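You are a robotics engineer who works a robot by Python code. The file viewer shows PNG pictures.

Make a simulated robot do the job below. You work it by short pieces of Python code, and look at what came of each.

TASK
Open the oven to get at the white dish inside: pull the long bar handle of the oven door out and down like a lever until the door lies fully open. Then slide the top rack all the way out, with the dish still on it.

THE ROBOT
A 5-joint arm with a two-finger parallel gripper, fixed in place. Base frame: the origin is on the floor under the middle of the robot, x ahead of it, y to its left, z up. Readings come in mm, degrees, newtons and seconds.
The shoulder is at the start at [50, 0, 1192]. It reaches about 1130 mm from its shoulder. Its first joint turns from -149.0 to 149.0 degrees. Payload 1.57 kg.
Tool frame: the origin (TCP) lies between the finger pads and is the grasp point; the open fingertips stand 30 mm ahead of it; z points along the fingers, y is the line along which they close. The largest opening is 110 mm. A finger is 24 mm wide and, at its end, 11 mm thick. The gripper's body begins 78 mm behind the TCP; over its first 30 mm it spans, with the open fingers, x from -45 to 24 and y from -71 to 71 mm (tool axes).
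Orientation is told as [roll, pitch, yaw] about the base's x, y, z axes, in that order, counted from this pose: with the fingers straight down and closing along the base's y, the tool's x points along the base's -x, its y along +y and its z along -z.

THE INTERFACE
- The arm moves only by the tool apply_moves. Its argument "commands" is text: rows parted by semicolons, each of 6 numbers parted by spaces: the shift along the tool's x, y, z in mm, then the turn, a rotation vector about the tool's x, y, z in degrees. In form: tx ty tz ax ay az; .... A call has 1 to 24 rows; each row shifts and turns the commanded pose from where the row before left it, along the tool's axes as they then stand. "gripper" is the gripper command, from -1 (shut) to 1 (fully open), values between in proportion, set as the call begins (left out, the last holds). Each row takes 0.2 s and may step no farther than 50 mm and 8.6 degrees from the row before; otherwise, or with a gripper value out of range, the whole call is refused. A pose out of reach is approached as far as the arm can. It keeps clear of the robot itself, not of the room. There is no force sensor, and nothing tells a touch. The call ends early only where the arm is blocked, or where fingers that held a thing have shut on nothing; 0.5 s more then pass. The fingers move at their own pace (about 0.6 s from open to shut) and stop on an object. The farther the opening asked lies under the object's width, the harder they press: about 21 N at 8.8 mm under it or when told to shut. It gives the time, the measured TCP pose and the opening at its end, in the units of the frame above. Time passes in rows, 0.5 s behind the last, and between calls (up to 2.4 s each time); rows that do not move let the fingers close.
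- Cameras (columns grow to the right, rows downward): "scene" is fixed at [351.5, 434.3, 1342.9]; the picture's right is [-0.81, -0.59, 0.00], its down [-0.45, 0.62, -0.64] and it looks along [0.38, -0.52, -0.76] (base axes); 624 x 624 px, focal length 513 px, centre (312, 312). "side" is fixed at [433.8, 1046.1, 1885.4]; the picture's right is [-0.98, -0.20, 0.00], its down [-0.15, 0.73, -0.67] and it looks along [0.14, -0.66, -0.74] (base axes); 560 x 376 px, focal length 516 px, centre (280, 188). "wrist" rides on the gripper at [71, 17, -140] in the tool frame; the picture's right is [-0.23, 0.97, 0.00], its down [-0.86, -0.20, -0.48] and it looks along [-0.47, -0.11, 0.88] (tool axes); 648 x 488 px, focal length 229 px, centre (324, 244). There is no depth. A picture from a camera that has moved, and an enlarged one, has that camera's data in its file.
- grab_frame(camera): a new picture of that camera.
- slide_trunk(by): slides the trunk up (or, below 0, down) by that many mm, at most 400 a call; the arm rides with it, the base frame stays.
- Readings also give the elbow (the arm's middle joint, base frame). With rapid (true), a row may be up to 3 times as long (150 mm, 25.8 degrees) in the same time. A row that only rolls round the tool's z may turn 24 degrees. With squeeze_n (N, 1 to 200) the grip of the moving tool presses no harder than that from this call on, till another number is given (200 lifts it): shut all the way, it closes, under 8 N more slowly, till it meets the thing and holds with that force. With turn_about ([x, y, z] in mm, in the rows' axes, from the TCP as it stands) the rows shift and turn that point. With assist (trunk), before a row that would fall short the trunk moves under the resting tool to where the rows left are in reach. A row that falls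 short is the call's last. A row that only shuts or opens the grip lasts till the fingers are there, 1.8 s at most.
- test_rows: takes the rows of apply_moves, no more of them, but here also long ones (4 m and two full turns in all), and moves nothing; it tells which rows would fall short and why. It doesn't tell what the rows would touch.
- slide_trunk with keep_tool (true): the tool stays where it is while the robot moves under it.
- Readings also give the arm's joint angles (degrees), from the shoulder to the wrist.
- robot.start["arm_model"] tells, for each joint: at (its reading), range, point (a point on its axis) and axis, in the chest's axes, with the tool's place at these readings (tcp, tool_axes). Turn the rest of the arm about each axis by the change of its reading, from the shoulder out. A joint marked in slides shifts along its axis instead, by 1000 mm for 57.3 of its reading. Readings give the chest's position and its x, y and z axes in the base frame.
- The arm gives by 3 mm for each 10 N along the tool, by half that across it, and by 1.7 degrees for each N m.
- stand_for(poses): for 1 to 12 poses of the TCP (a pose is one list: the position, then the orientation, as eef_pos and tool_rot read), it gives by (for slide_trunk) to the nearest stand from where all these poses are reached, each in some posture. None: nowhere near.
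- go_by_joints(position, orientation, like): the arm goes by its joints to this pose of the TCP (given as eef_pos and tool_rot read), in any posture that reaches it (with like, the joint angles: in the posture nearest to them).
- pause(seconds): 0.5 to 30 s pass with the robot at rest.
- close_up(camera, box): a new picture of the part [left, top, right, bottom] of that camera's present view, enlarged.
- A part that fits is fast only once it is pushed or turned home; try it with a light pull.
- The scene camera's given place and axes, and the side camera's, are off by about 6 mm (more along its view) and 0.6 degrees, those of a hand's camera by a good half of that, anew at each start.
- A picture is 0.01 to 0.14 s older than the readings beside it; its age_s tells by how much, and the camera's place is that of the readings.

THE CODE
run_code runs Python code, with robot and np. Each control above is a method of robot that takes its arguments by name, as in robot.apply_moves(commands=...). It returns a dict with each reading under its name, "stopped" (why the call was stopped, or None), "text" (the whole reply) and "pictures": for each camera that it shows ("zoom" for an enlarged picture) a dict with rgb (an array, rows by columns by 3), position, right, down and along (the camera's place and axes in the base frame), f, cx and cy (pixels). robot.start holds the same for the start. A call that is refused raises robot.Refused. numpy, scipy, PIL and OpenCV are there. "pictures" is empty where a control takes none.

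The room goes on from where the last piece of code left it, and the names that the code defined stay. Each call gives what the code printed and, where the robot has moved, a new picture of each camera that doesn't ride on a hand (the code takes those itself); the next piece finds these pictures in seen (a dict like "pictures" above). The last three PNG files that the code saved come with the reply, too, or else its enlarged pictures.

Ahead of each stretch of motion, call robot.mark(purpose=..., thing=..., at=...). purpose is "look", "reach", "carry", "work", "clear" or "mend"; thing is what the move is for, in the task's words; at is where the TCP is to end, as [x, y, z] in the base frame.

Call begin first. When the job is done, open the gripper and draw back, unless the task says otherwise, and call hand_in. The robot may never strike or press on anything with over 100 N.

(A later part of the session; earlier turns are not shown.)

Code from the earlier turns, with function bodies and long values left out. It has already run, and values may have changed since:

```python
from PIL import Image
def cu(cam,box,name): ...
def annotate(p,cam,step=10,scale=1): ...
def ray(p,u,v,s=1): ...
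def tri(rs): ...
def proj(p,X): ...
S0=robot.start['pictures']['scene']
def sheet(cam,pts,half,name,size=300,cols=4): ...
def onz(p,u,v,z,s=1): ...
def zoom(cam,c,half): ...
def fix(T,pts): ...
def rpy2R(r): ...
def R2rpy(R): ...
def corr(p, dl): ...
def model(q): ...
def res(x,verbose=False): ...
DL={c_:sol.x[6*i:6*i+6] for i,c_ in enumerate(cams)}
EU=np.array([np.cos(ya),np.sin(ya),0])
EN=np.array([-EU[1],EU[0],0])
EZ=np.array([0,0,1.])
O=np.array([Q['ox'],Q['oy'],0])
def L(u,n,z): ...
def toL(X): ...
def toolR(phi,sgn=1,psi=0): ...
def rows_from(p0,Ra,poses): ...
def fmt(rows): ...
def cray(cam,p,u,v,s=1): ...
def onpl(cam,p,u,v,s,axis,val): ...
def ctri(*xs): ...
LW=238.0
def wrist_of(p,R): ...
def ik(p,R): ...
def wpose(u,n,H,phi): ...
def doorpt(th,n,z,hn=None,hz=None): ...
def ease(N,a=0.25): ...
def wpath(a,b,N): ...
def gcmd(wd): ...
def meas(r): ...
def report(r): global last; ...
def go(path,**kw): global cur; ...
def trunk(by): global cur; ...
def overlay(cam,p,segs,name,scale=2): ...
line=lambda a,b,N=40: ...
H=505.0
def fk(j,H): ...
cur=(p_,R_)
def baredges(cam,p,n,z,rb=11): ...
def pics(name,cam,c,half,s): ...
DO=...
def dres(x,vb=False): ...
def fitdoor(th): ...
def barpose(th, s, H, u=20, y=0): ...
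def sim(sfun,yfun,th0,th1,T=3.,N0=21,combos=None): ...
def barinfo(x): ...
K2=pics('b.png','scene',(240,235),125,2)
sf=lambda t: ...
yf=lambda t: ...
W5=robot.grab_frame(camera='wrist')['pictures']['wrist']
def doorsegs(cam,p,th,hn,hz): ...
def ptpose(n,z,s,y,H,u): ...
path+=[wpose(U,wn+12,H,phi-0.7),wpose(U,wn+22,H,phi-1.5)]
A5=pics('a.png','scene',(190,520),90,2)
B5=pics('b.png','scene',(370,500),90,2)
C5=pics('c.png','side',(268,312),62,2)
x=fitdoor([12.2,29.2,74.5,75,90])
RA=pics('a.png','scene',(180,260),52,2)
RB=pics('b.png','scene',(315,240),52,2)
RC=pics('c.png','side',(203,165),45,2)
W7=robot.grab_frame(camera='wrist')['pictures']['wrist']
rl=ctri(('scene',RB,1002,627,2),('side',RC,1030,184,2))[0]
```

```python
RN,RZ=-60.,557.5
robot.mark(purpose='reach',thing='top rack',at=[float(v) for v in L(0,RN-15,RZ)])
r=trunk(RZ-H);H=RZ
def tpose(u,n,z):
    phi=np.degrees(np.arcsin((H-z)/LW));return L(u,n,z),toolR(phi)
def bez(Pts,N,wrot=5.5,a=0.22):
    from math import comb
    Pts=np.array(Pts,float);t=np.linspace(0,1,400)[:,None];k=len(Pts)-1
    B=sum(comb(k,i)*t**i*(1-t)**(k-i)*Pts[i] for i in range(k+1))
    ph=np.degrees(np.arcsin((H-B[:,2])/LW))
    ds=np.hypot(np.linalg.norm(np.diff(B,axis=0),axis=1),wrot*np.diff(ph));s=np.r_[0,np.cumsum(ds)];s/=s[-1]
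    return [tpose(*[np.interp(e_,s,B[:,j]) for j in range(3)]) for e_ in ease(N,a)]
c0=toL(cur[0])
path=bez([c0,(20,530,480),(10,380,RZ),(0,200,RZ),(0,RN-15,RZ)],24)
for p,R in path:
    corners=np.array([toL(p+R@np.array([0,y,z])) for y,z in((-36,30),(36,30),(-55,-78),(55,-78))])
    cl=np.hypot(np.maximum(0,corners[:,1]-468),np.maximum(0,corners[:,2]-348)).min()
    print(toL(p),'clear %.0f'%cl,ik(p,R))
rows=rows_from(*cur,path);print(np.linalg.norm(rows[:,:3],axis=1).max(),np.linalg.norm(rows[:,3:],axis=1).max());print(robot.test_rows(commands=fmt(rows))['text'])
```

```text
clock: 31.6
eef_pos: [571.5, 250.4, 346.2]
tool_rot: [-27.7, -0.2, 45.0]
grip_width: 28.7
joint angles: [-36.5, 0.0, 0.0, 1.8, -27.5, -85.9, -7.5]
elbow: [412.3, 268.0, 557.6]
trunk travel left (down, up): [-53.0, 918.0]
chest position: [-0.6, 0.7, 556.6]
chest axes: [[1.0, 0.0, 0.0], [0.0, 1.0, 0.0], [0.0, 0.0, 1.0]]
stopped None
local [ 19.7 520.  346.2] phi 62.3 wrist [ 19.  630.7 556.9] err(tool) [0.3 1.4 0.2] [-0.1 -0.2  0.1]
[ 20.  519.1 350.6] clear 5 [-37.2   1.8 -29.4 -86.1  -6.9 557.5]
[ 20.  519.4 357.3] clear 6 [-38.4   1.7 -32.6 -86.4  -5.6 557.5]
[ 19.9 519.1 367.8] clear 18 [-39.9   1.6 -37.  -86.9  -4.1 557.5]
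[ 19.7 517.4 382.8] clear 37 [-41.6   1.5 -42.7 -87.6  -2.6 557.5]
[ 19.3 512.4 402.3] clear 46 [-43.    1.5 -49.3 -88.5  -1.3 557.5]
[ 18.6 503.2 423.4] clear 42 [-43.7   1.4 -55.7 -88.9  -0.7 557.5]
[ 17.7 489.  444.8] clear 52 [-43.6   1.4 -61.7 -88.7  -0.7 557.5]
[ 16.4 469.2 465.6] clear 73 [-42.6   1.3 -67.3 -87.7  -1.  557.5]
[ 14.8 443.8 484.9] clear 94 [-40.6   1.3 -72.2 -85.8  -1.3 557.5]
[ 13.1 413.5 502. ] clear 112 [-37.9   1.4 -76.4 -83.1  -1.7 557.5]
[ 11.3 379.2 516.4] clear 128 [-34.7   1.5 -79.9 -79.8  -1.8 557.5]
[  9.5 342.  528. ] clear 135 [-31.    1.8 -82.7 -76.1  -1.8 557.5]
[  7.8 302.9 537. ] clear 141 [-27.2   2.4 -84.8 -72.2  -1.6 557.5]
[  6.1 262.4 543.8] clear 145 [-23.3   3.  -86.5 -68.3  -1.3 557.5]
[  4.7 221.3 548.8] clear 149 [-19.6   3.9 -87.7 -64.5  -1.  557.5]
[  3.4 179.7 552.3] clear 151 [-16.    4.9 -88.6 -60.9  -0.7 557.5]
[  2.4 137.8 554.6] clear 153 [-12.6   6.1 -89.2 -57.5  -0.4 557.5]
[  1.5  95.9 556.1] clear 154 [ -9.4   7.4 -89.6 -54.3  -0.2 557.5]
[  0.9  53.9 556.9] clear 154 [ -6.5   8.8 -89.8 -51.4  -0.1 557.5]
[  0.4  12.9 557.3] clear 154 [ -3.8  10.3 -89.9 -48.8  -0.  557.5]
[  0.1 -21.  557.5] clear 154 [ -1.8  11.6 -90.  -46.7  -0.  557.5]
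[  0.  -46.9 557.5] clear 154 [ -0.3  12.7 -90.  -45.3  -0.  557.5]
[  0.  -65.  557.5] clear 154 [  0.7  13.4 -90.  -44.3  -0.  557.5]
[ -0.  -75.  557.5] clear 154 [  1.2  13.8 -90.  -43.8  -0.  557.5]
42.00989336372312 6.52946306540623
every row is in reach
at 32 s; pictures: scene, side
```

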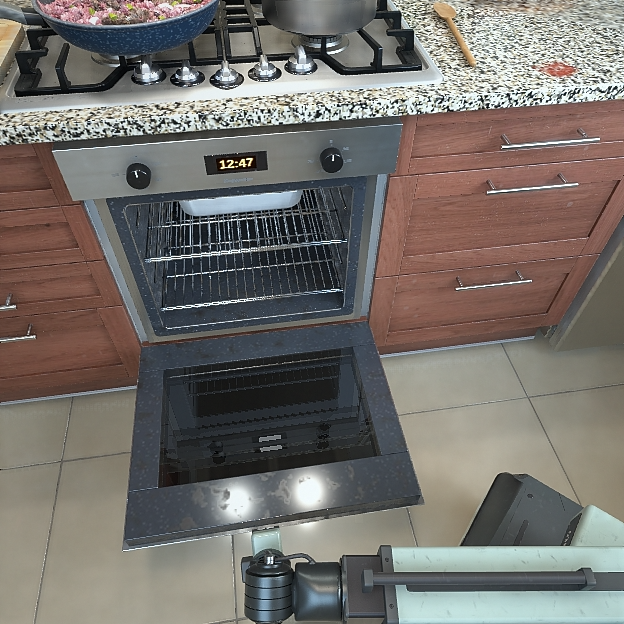

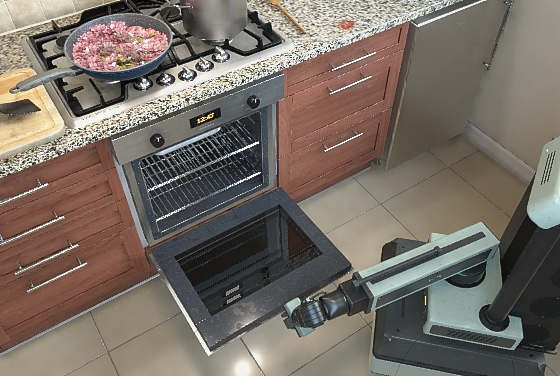

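```python
path=bez([c0,(20,580,470),(10,380,RZ),(0,200,RZ),(0,RN-15,RZ)],24)
cls=[]
for p,R in path:
    corners=np.array([toL(p+R@np.array([0,y,z])) for y,z in((-32,30),(32,30),(-37,-5),(-55,-78),(55,-78))])
    cls.append(np.hypot(np.maximum(0,corners[:,1]-468),np.maximum(0,corners[:,2]-348)).min())
rows=rows_from(*cur,path);t_=robot.test_rows(commands=fmt(rows))['text'];print(np.array(cls[:6]),np.linalg.norm(rows[:,:3],axis=1).max(),t_)
if t_.startswith('every') and min(cls)>8:
    robot.mark(purpose='reach',thing='top rack',at=[float(v) for v in path[-1][0]])
    r=go(path,gripper=gcmd(42))
    W8=robot.grab_frame(camera='wrist')['pictures']['wrist']
    overlay('wrist',W8,[line(L(-223,RN,RZ),L(223,RN,RZ),30)],'a.png')
    RD=pics('b.png','scene',(245,250),70,2)
    A6=pics('c.png','scene',(190,520),90,2)
```

```text
[ 9.9 12.3 21.5 38.9 58.4 55.8] 42.66657675555397 every row is in reach
clock: 37.4
eef_pos: [978.2, -182.3, 558.4]
tool_rot: [-90.3, 0.1, 45.1]
grip_width: 42.0
joint angles: [1.1, 0.0, 0.0, 13.8, -90.3, -43.9, 0.2]
elbow: [708.7, -12.2, 557.4]
joints allow a turn about the tool's z of: [170.0, -170.0]
trunk travel left (down, up): [-53.0, 918.0]
chest position: [-0.5, 0.7, 556.6]
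chest axes: [[1.0, 0.0, -0.0001], [0.0, 1.0, 0.0], [0.0001, 0.0, 1.0]]
stopped None
local [  0.7 -73.5 558.4] phi -0.3 wrist [  0.5 164.5 557.2] err(tool) [-0.7 -0.9 -1.5] [ 0.3 -0.  -0.1]
at 37 s; pictures: scene, side, a.png, b.png, c.png
```

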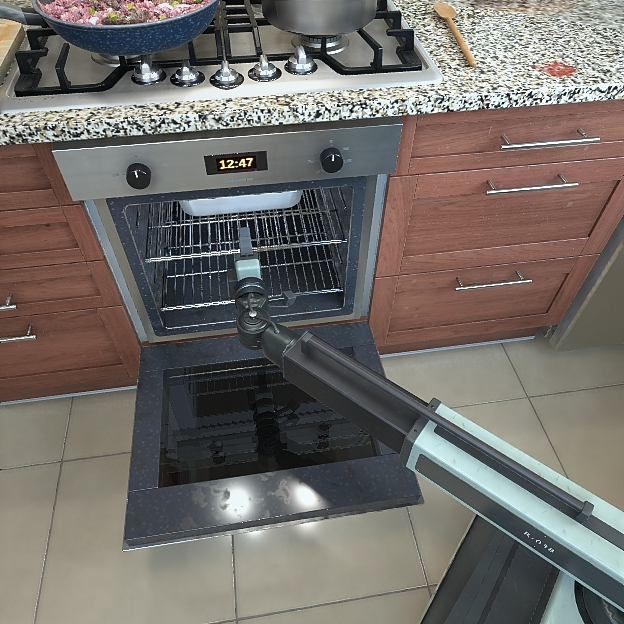

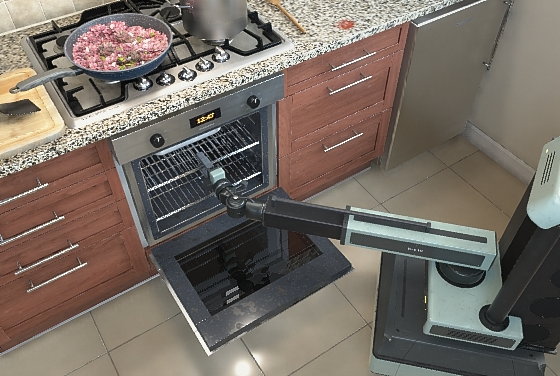

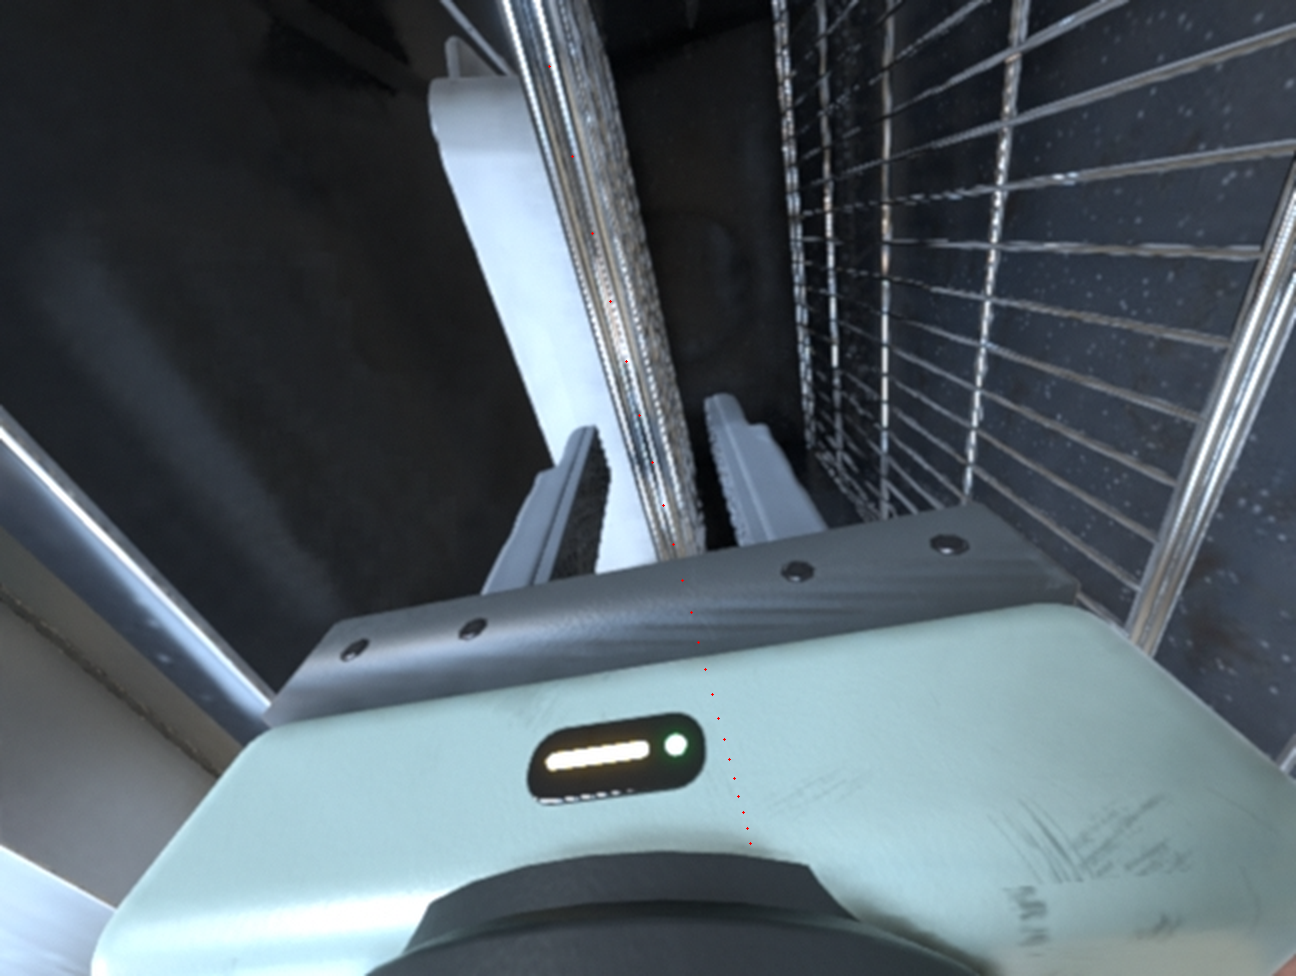

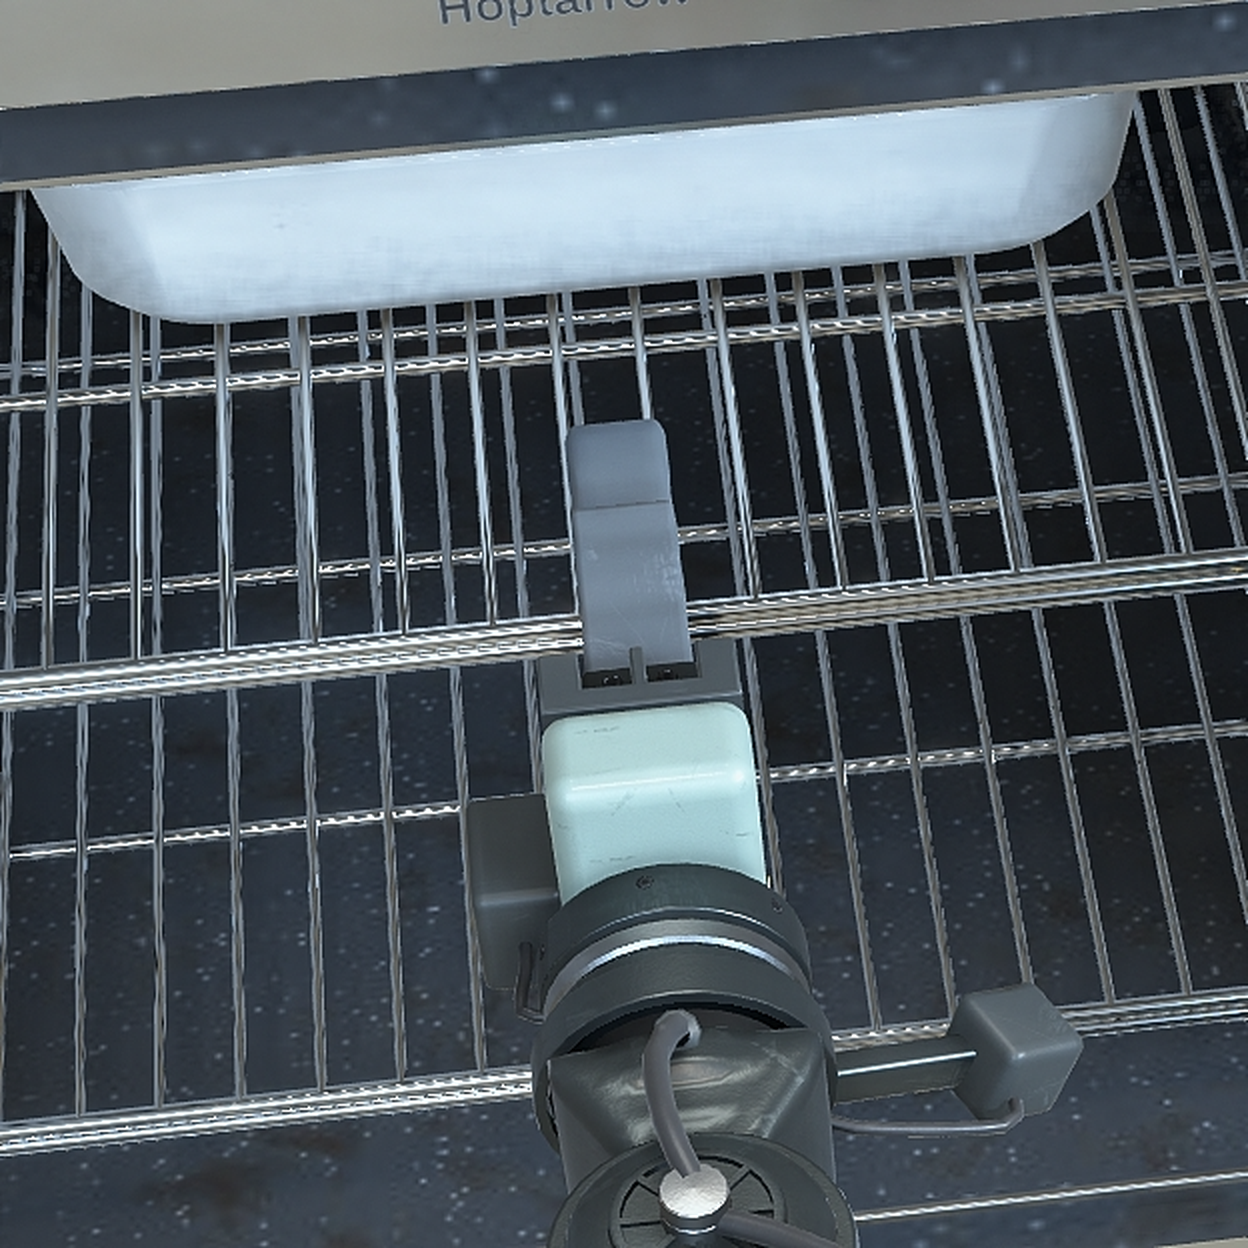

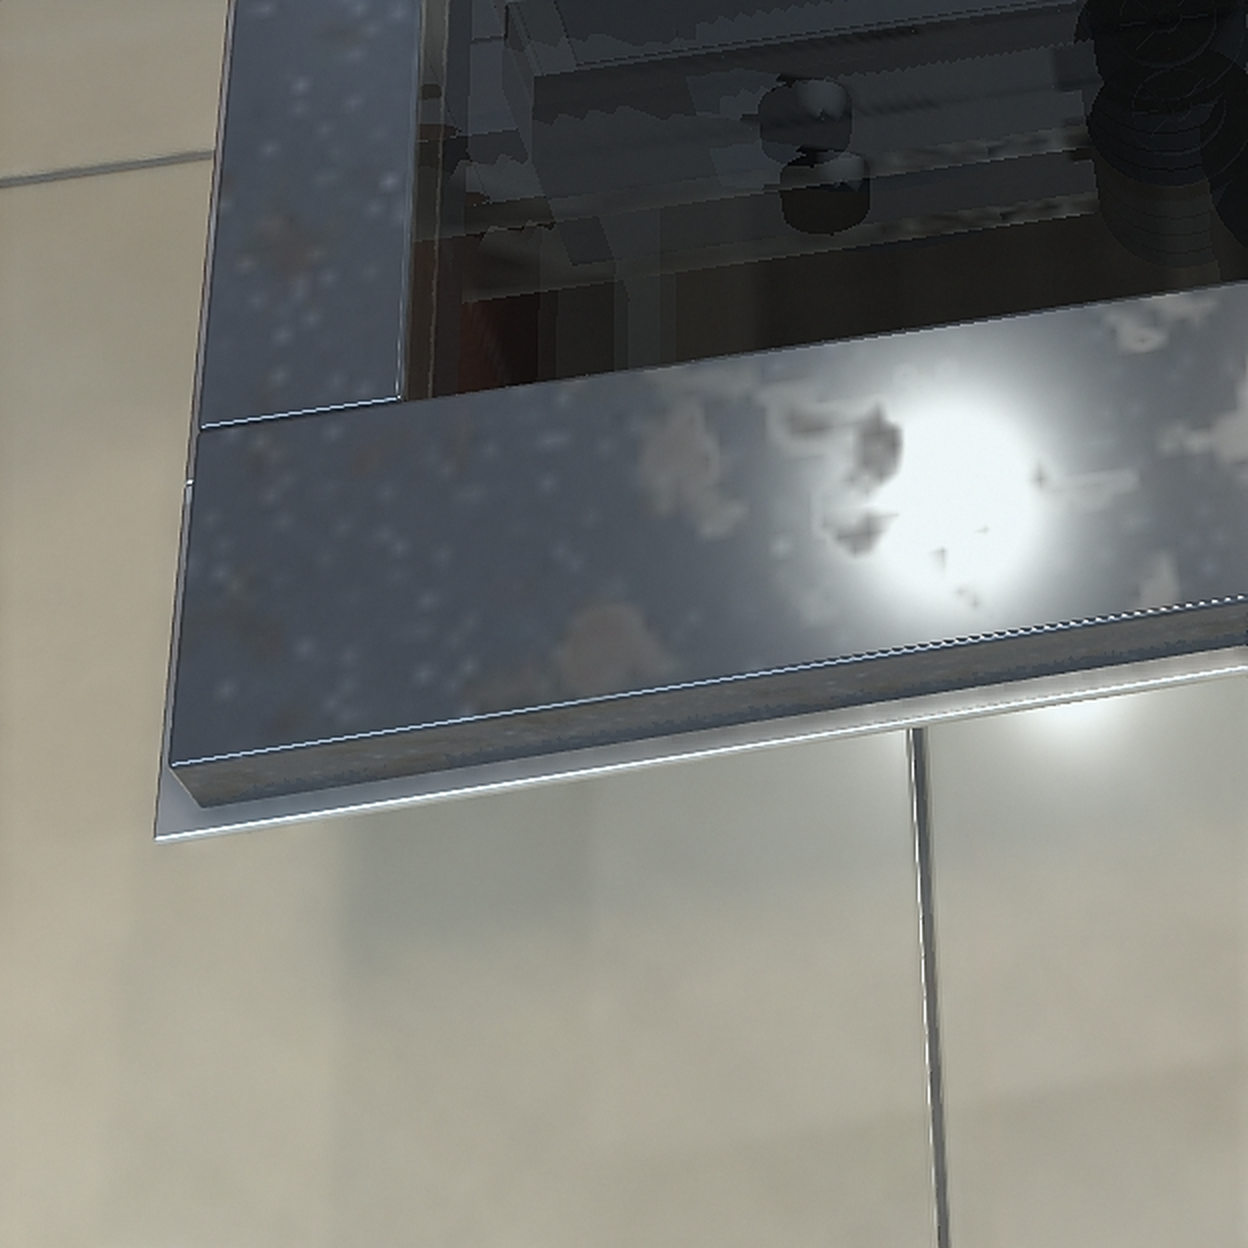

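```python
robot.mark(purpose='reach',thing='top rack',at=[float(v) for v in cur[0]])
r=go([cur],gripper=-1,squeeze_n=15)
if 4<r['grip_width']<22:
    n0=toL(cur[0])[1]
    path=[tpose(0,n0+220*k,RZ) for k in ease(16,0.25)]
    robot.mark(purpose='work',thing='top rack',at=[float(v) for v in path[-1][0]])
    r=go(path)
def rackcheck(n):
    q=proj(corr(S0,DL['scene']),L(0,n-60,RZ));p=zoom('scene',q,135)
    overlay('scene',p,[line(L(-226,n,RZ),L(226,n,RZ),9)],'a.png')
    wv=robot.grab_frame(camera='wrist')['pictures']['wrist'];Image.fromarray(wv['rgb']).save('b.png')
    return p
RE=rackcheck(RN+220)
```

```text
clock: 38.7
eef_pos: [978.3, -182.2, 558.9]
tool_rot: [-90.4, 0.0, 45.1]
grip_width: 11.9
joint angles: [1.1, 0.0, 0.0, 13.8, -90.4, -43.9, 0.3]
elbow: [708.7, -12.2, 557.4]
joints allow a turn about the tool's z of: [170.0, -170.0]
trunk travel left (down, up): [-53.0, 918.0]
chest position: [-0.6, 0.7, 556.6]
chest axes: [[1.0, 0.0, 0.0001], [0.0, 1.0, 0.0], [-0.0001, 0.0, 1.0]]
stopped None
local [  0.9 -73.5 558.9] phi -0.4 wrist [  0.7 164.5 557.2] err(tool) [-0.9 -1.4 -1.5] [ 0.4 -0.   0. ]
clock: 42.4
eef_pos: [825.5, -28.8, 558.5]
tool_rot: [-90.2, 0.0, 45.2]
grip_width: 11.9
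joint angles: [-12.9, 0.0, 0.0, 5.9, -90.0, -57.9, 0.0]
elbow: [558.3, 115.7, 558.3]
joints allow a turn about the tool's z of: [170.0, -170.0]
trunk travel left (down, up): [-53.0, 918.0]
chest position: [-1.1, 0.8, 556.6]
chest axes: [[1.0, 0.0, 0.0012], [0.0, 1.0, -0.0002], [-0.0012, 0.0002, 1.0]]
stopped None
local [  1.5 143.  558.5] phi -0.2 wrist [  0.9 381.  557.7] err(tool) [-1.5 -1.   2. ] [ 0.2 -0.1  0. ]
at 42 s; pictures: scene, side, a.png, b.png
```

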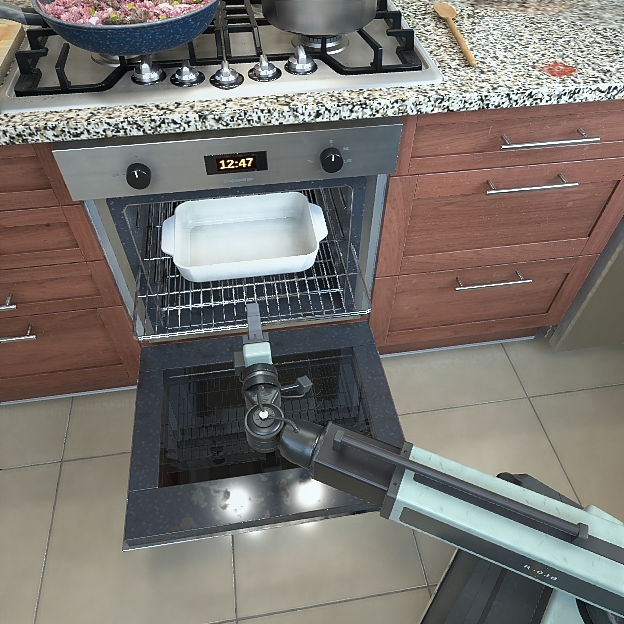

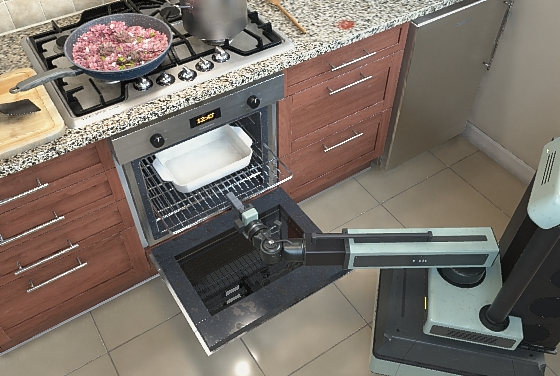

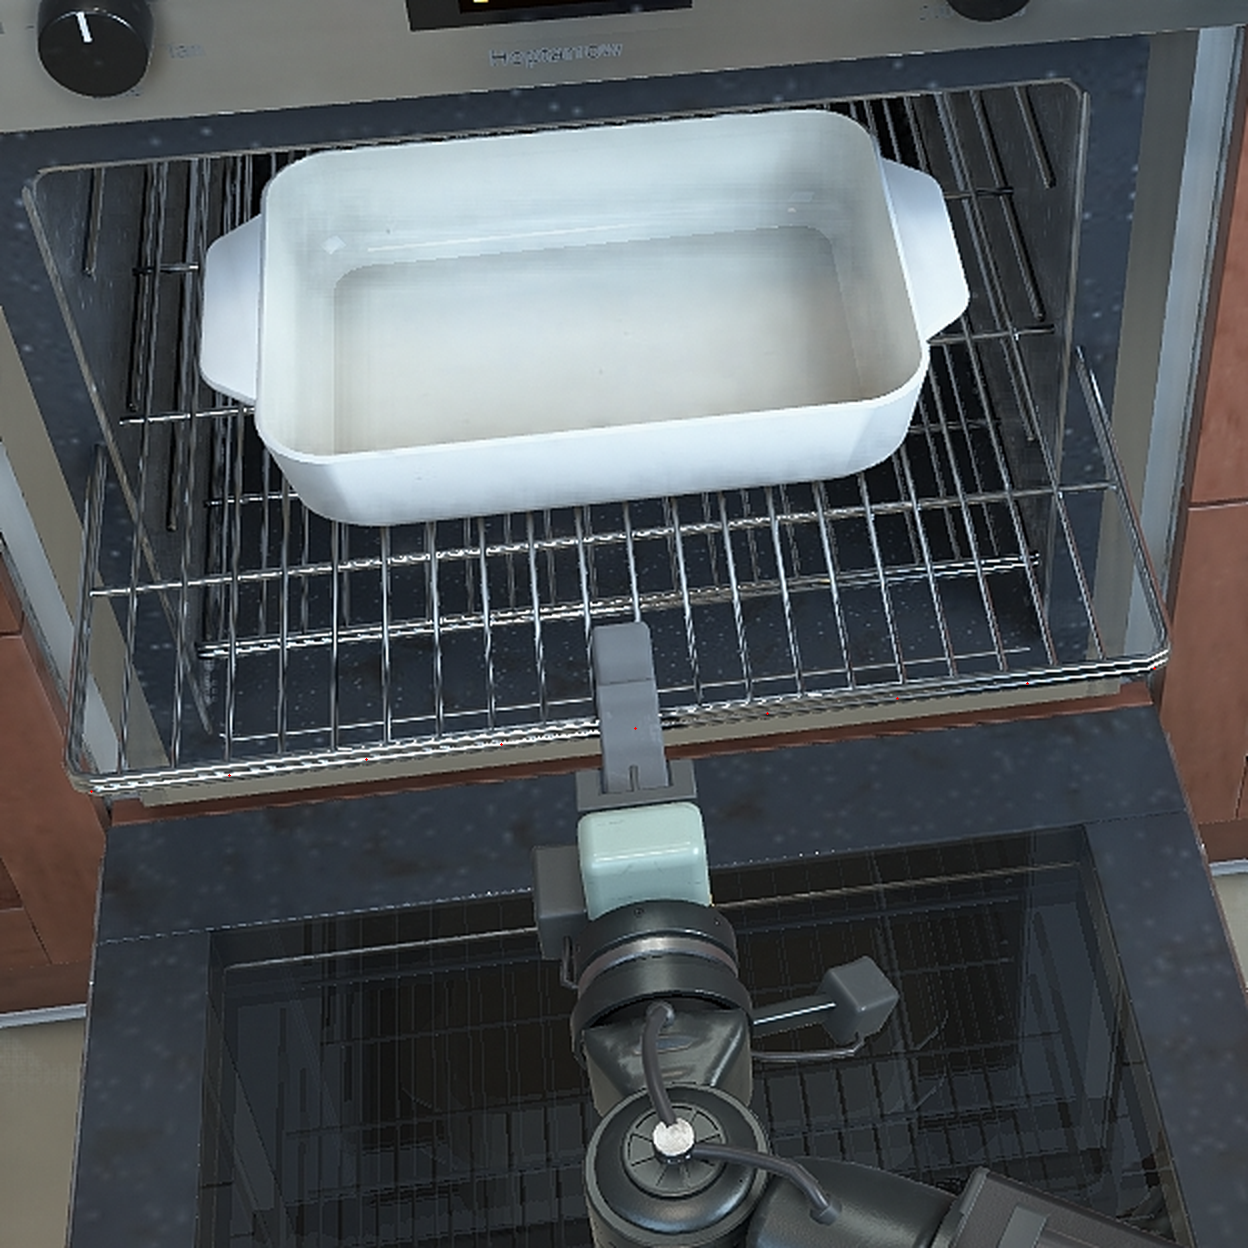

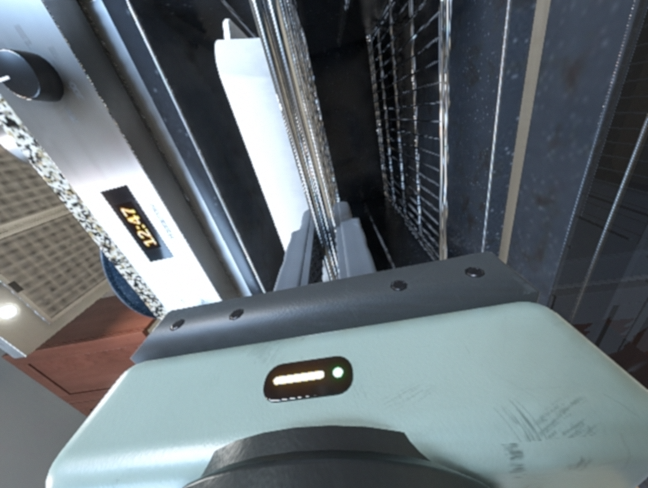

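```python
print('cross rod ends',onpl('scene',RE,92,594,2,'z',558.5),onpl('scene',RE,1118,486,2,'z',558.5),'was -169.2')
n0=toL(cur[0])[1]
path=[tpose(0,n0+40*k,RZ) for k in ease(5,0.3)]
robot.mark(purpose='work',thing='top rack',at=[float(v) for v in path[-1][0]])
r=go(path)
RF=rackcheck(RN+260)
```

```text
cross rod ends [232.4  48.1 558.5] [-233.7   49.3  558.5] was -169.2
clock: 43.7
eef_pos: [794.7, 1.4, 557.6]
tool_rot: [-90.3, 0.0, 45.1]
grip_width: 11.9
joint angles: [-16.3, 0.0, 0.0, 4.6, -90.1, -61.2, 0.0]
elbow: [530.3, 143.5, 555.1]
joints allow a turn about the tool's z of: [170.0, -170.0]
trunk travel left (down, up): [-53.0, 918.0]
chest position: [-1.0, 0.8, 556.6]
chest axes: [[1.0, 0.0, 0.0009], [0.0, 1.0, -0.0003], [-0.0009, 0.0003, 1.0]]
stopped None
local [  1.1 186.2 557.6] phi -0.3 wrist [  0.9 424.2 556.4] err(tool) [-1.1 -0.1 -1.2] [ 0.3 -0.   0. ]
at 44 s; pictures: scene, side, a.png, b.png
```

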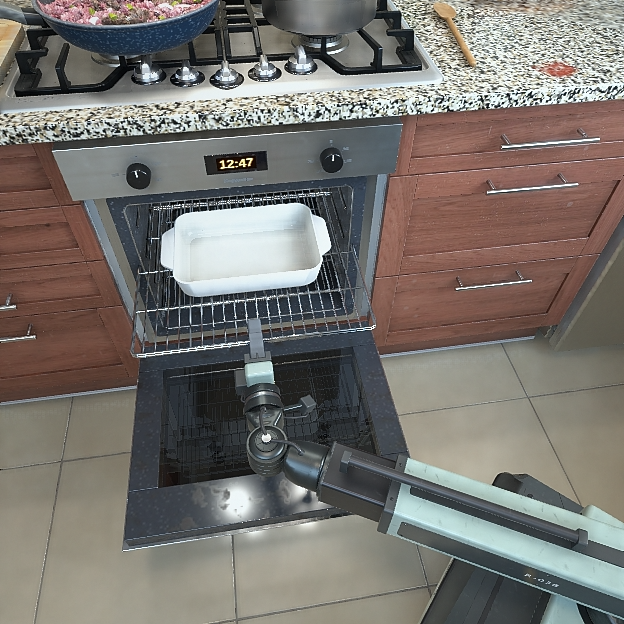

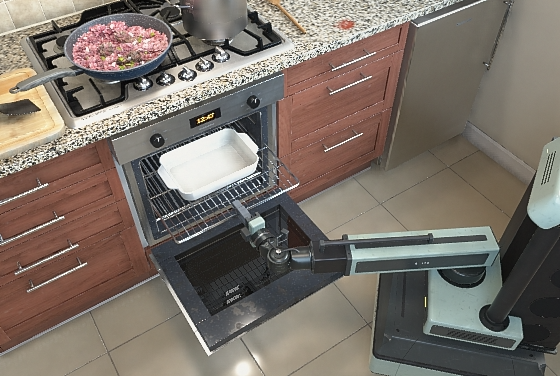

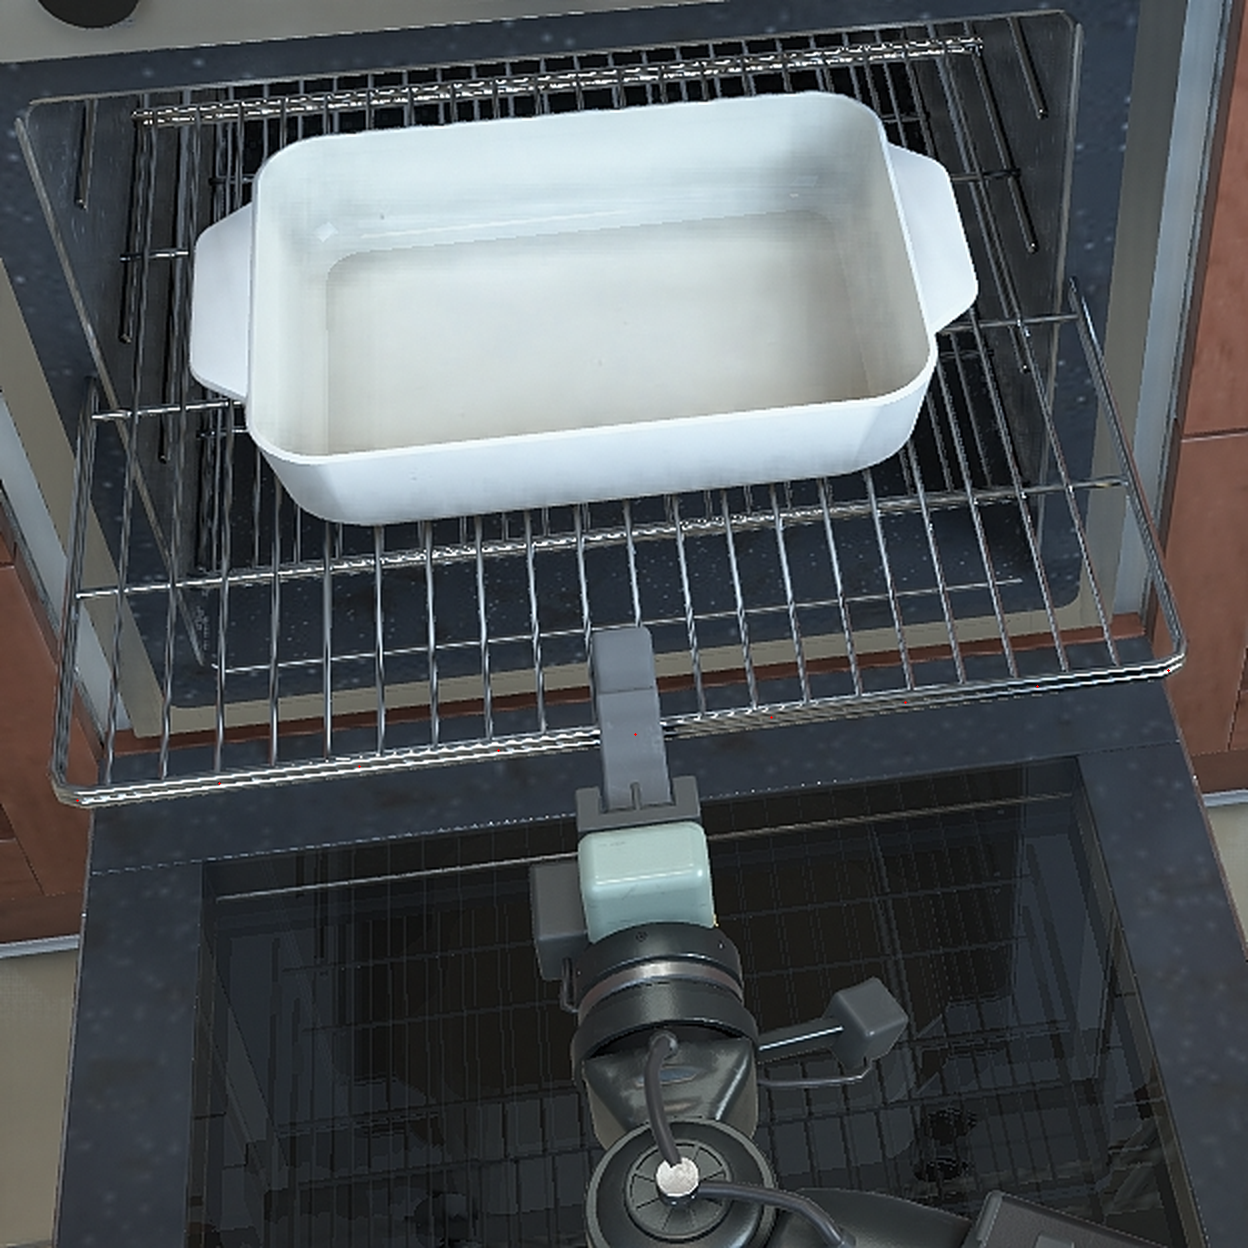

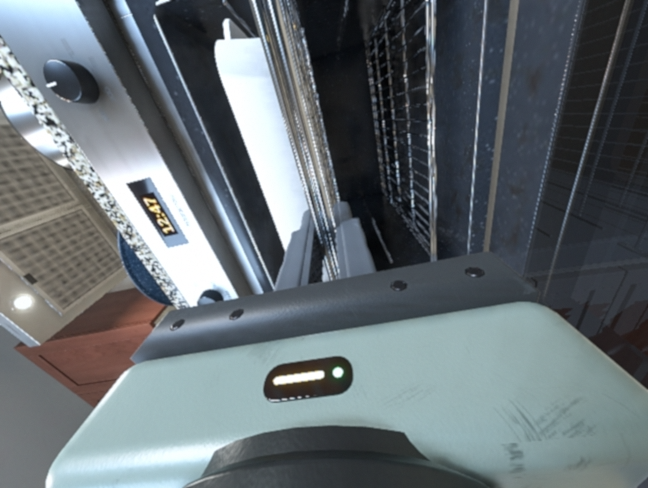

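```python
print('cross rod ends',onpl('scene',RF,76,596,2,'z',558.5),onpl('scene',RF,1128,482,2,'z',558.5),'rear',onpl('scene',RF,135,122,2,'z',558.5))
n0=toL(cur[0])[1]
path=[tpose(0,n0+45*k,RZ) for k in ease(5,0.3)]
robot.mark(purpose='work',thing='top rack',at=[float(v) for v in path[-1][0]])
r=go(path)
RG=rackcheck(RN+305)
```

```text
cross rod ends [233.4  89.9 558.5] [-232.7   91.   558.5] rear [ 224.7 -237.7  558.5]
clock: 44.8
eef_pos: [788.3, 3.4, 557.6]
tool_rot: [-90.2, -0.1, 44.9]
grip_width: 11.9
joint angles: [-16.8, 0.0, 0.0, 4.3, -90.2, -61.9, 0.1]
elbow: [522.2, 144.4, 557.7]
joints allow a turn about the tool's z of: [170.0, -170.0]
trunk travel left (down, up): [-52.0, 918.0]
chest position: [-0.9, 0.7, 556.5]
chest axes: [[1.0, 0.0, 0.0006], [0.0, 1.0, 0.0], [-0.0006, 0.0, 1.0]]
stopped in row 4: the arm was blocked; the commanded pose is now the measured one
stopped stopped in row 4: the arm was blocked; the commanded pose is now the measured one
local [ -2.  192.1 557.6] phi -0.2 wrist [ -1.3 430.1 556.8] err(tool) [ 2.  -0.1 37.9] [0.2 0.2 0.1]
at 45 s; pictures: scene, side, a.png, b.png
```

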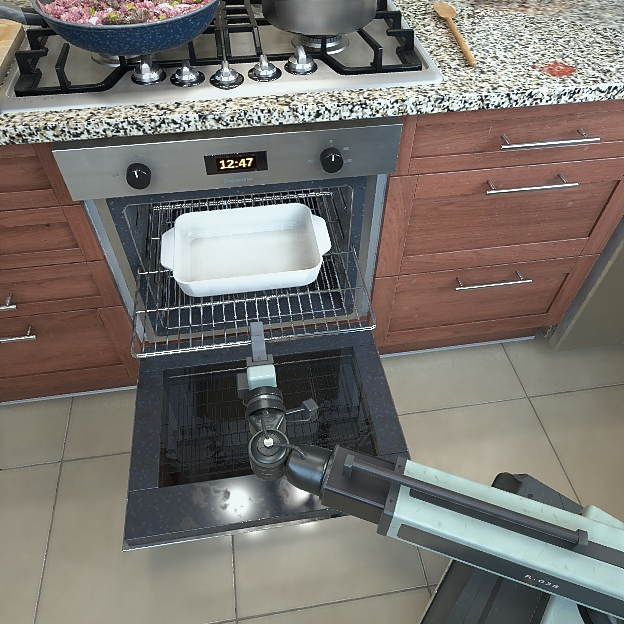

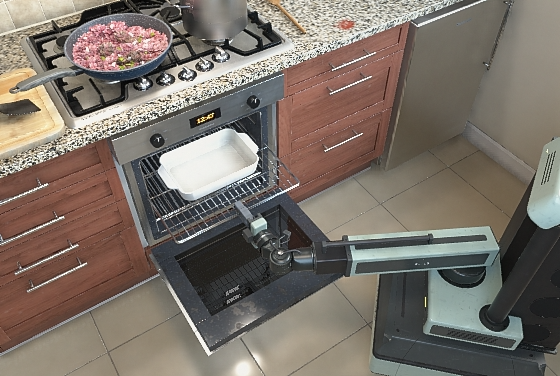

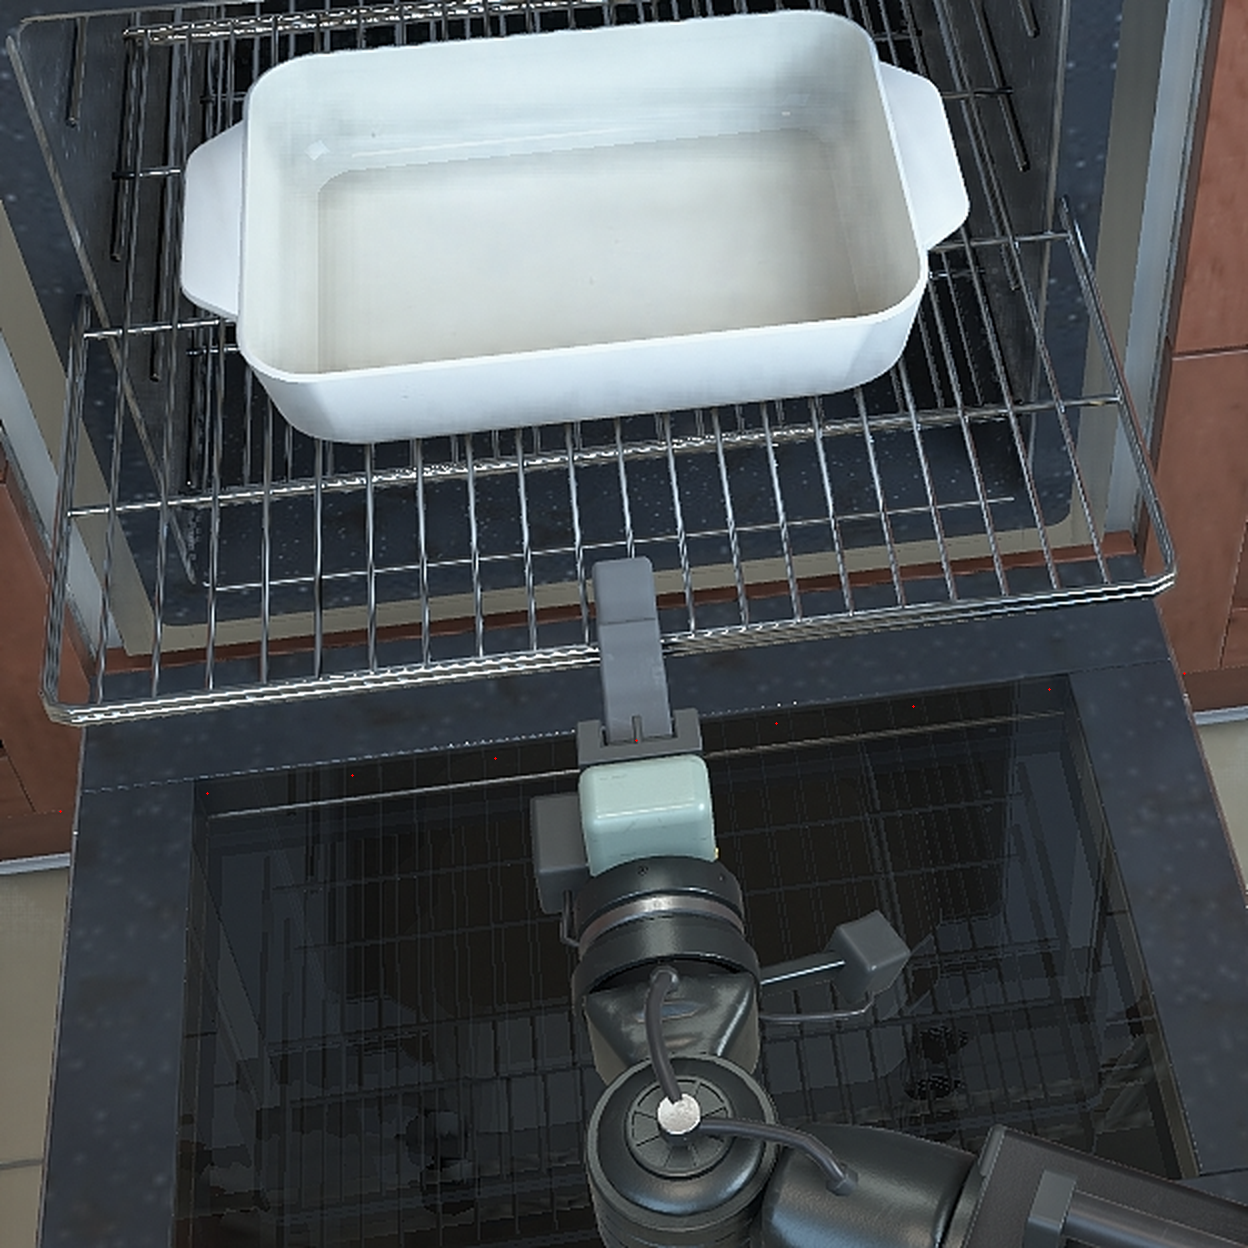

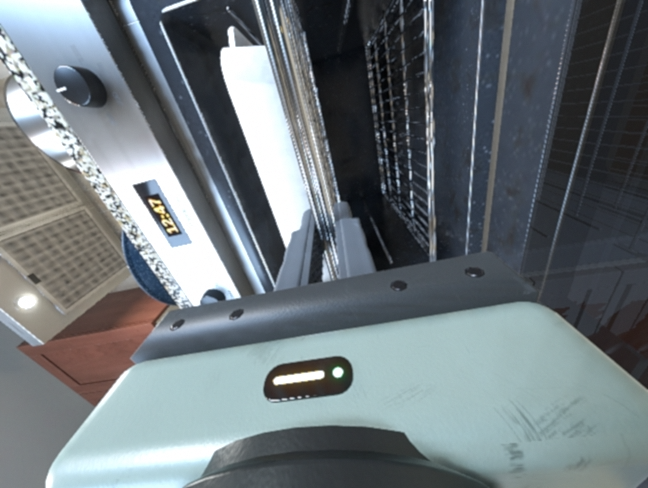

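```python
import cv2
cur=meas(last)
def ortho(p,shift,z=558.5):
    pc=corr(p,DL['scene']);us=np.arange(260,-260,-0.5);ns=np.arange(-300,-30,0.5)+shift
    X=O+us[None,:,None]*EU+ns[:,None,None]*EN+z*EZ-pc['position']
    mx=pc['cx']+pc['f']*(X@pc['right'])/(X@pc['along'])-.5;my=pc['cy']+pc['f']*(X@pc['down'])/(X@pc['along'])-.5
    return cv2.remap(p['rgb'],mx.astype('float32'),my.astype('float32'),cv2.INTER_CUBIC),ns
ims=[]
for nm,p,sh in (('in',K2,0),('220',RE,217),('260',RF,260),('now',RG,260)):
    im,ns=ortho(p,sh);g_=im.mean(2)[:,330:450].mean(1);ims.append(im[150:])
    sel=(ns-sh>-80)&(ns-sh<-45);wv=np.clip(g_[sel]-115,0,None)
    sd_=(ns-sh>-215)&(ns-sh<-180);gr=np.clip(-np.gradient(g_)[sd_]-3,0,None)
    print(nm,'rail n %.2f'%((wv*ns[sel]).sum()/wv.sum()),'dish foot n %.2f'%((gr*ns[sd_]).sum()/gr.sum()))
Image.fromarray(np.vstack(ims[1:])).save('a.png')
```

```text
in rail n -59.52 dish foot n -189.21
220 rail n 155.58 dish foot n 24.97
260 rail n 199.29 dish foot n 67.48
now rail n 199.23 dish foot n 67.49
at 45 s; pictures: a.png
```

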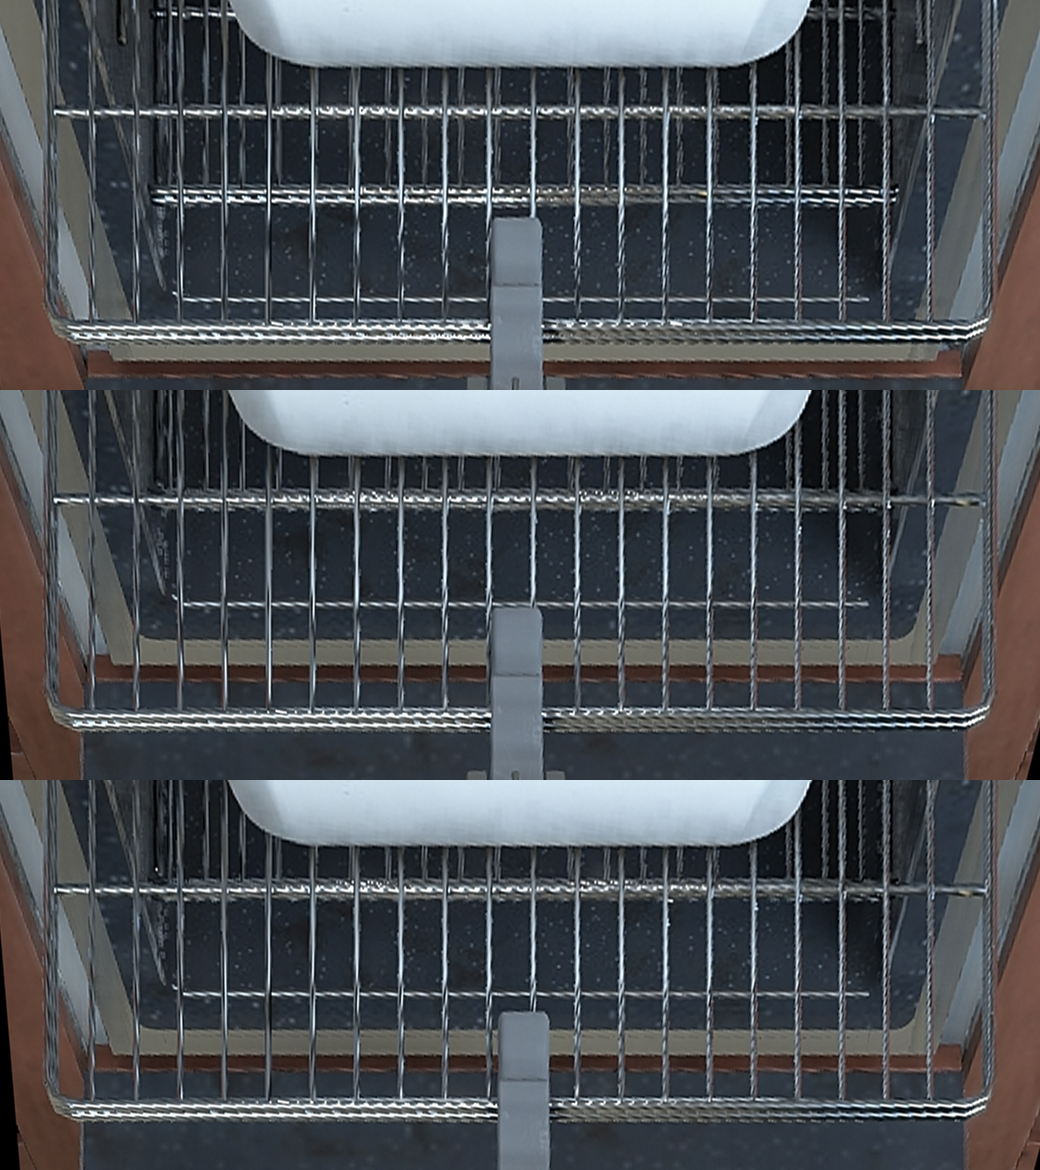

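```python
path=[cur]+[(cur[0]+EN*170*k,cur[1]) for k in ease(8,0.3)]
print(robot.test_rows(commands=fmt(rows_from(*cur,path)))['text'])
robot.mark(purpose='clear',thing='top rack',at=[float(v) for v in path[-1][0]])
r=go(path,gripper=1)
RH=rackcheck(RN+260)
im,ns=ortho(RH,260);g_=im.mean(2)[:,330:450].mean(1);sel=(ns-260>-80)&(ns-260<-45);wv=np.clip(g_[sel]-115,0,None)
sd_=(ns-260>-215)&(ns-260<-180);gr=np.clip(-np.gradient(g_)[sd_]-3,0,None)
print('rail n %.2f'%((wv*ns[sel]).sum()/wv.sum()),'dish foot n %.2f'%((gr*ns[sd_]).sum()/gr.sum()))
A7=pics('c.png','scene',(190,520),90,1)
print('door corner shift px',cv2.phaseCorrelate(A5['rgb'][330:460,30:200].mean(2),A7['rgb'][330:460,30:200].mean(2)))
```

```text
every row is in reach
clock: 48.1
eef_pos: [667.6, 123.5, 557.5]
tool_rot: [-90.1, 0.0, 44.8]
grip_width: 109.9
joint angles: [-33.0, 0.0, 0.0, 0.9, -90.2, -78.1, 0.1]
elbow: [415.5, 238.2, 560.6]
joints allow a turn about the tool's z of: [170.0, -170.0]
trunk travel left (down, up): [-52.0, 918.0]
chest position: [-0.6, 0.7, 556.6]
chest axes: [[1.0, 0.0, 0.0], [0.0, 1.0, 0.0], [0.0, 0.0, 1.0]]
stopped None
local [ -2.3 362.4 557.5] phi -0.1 wrist [ -1.2 600.4 557.1] err(tool) [ 0.3  0.1 -0.3] [-0.1  0.1 -0.1]
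rail n 199.33 dish foot n 67.56
door corner shift px ((-0.003512567967192126, 0.47720139589857524), 0.9916867754091536)
at 48 s; pictures: scene, side, a.png, b.png, c.png
```

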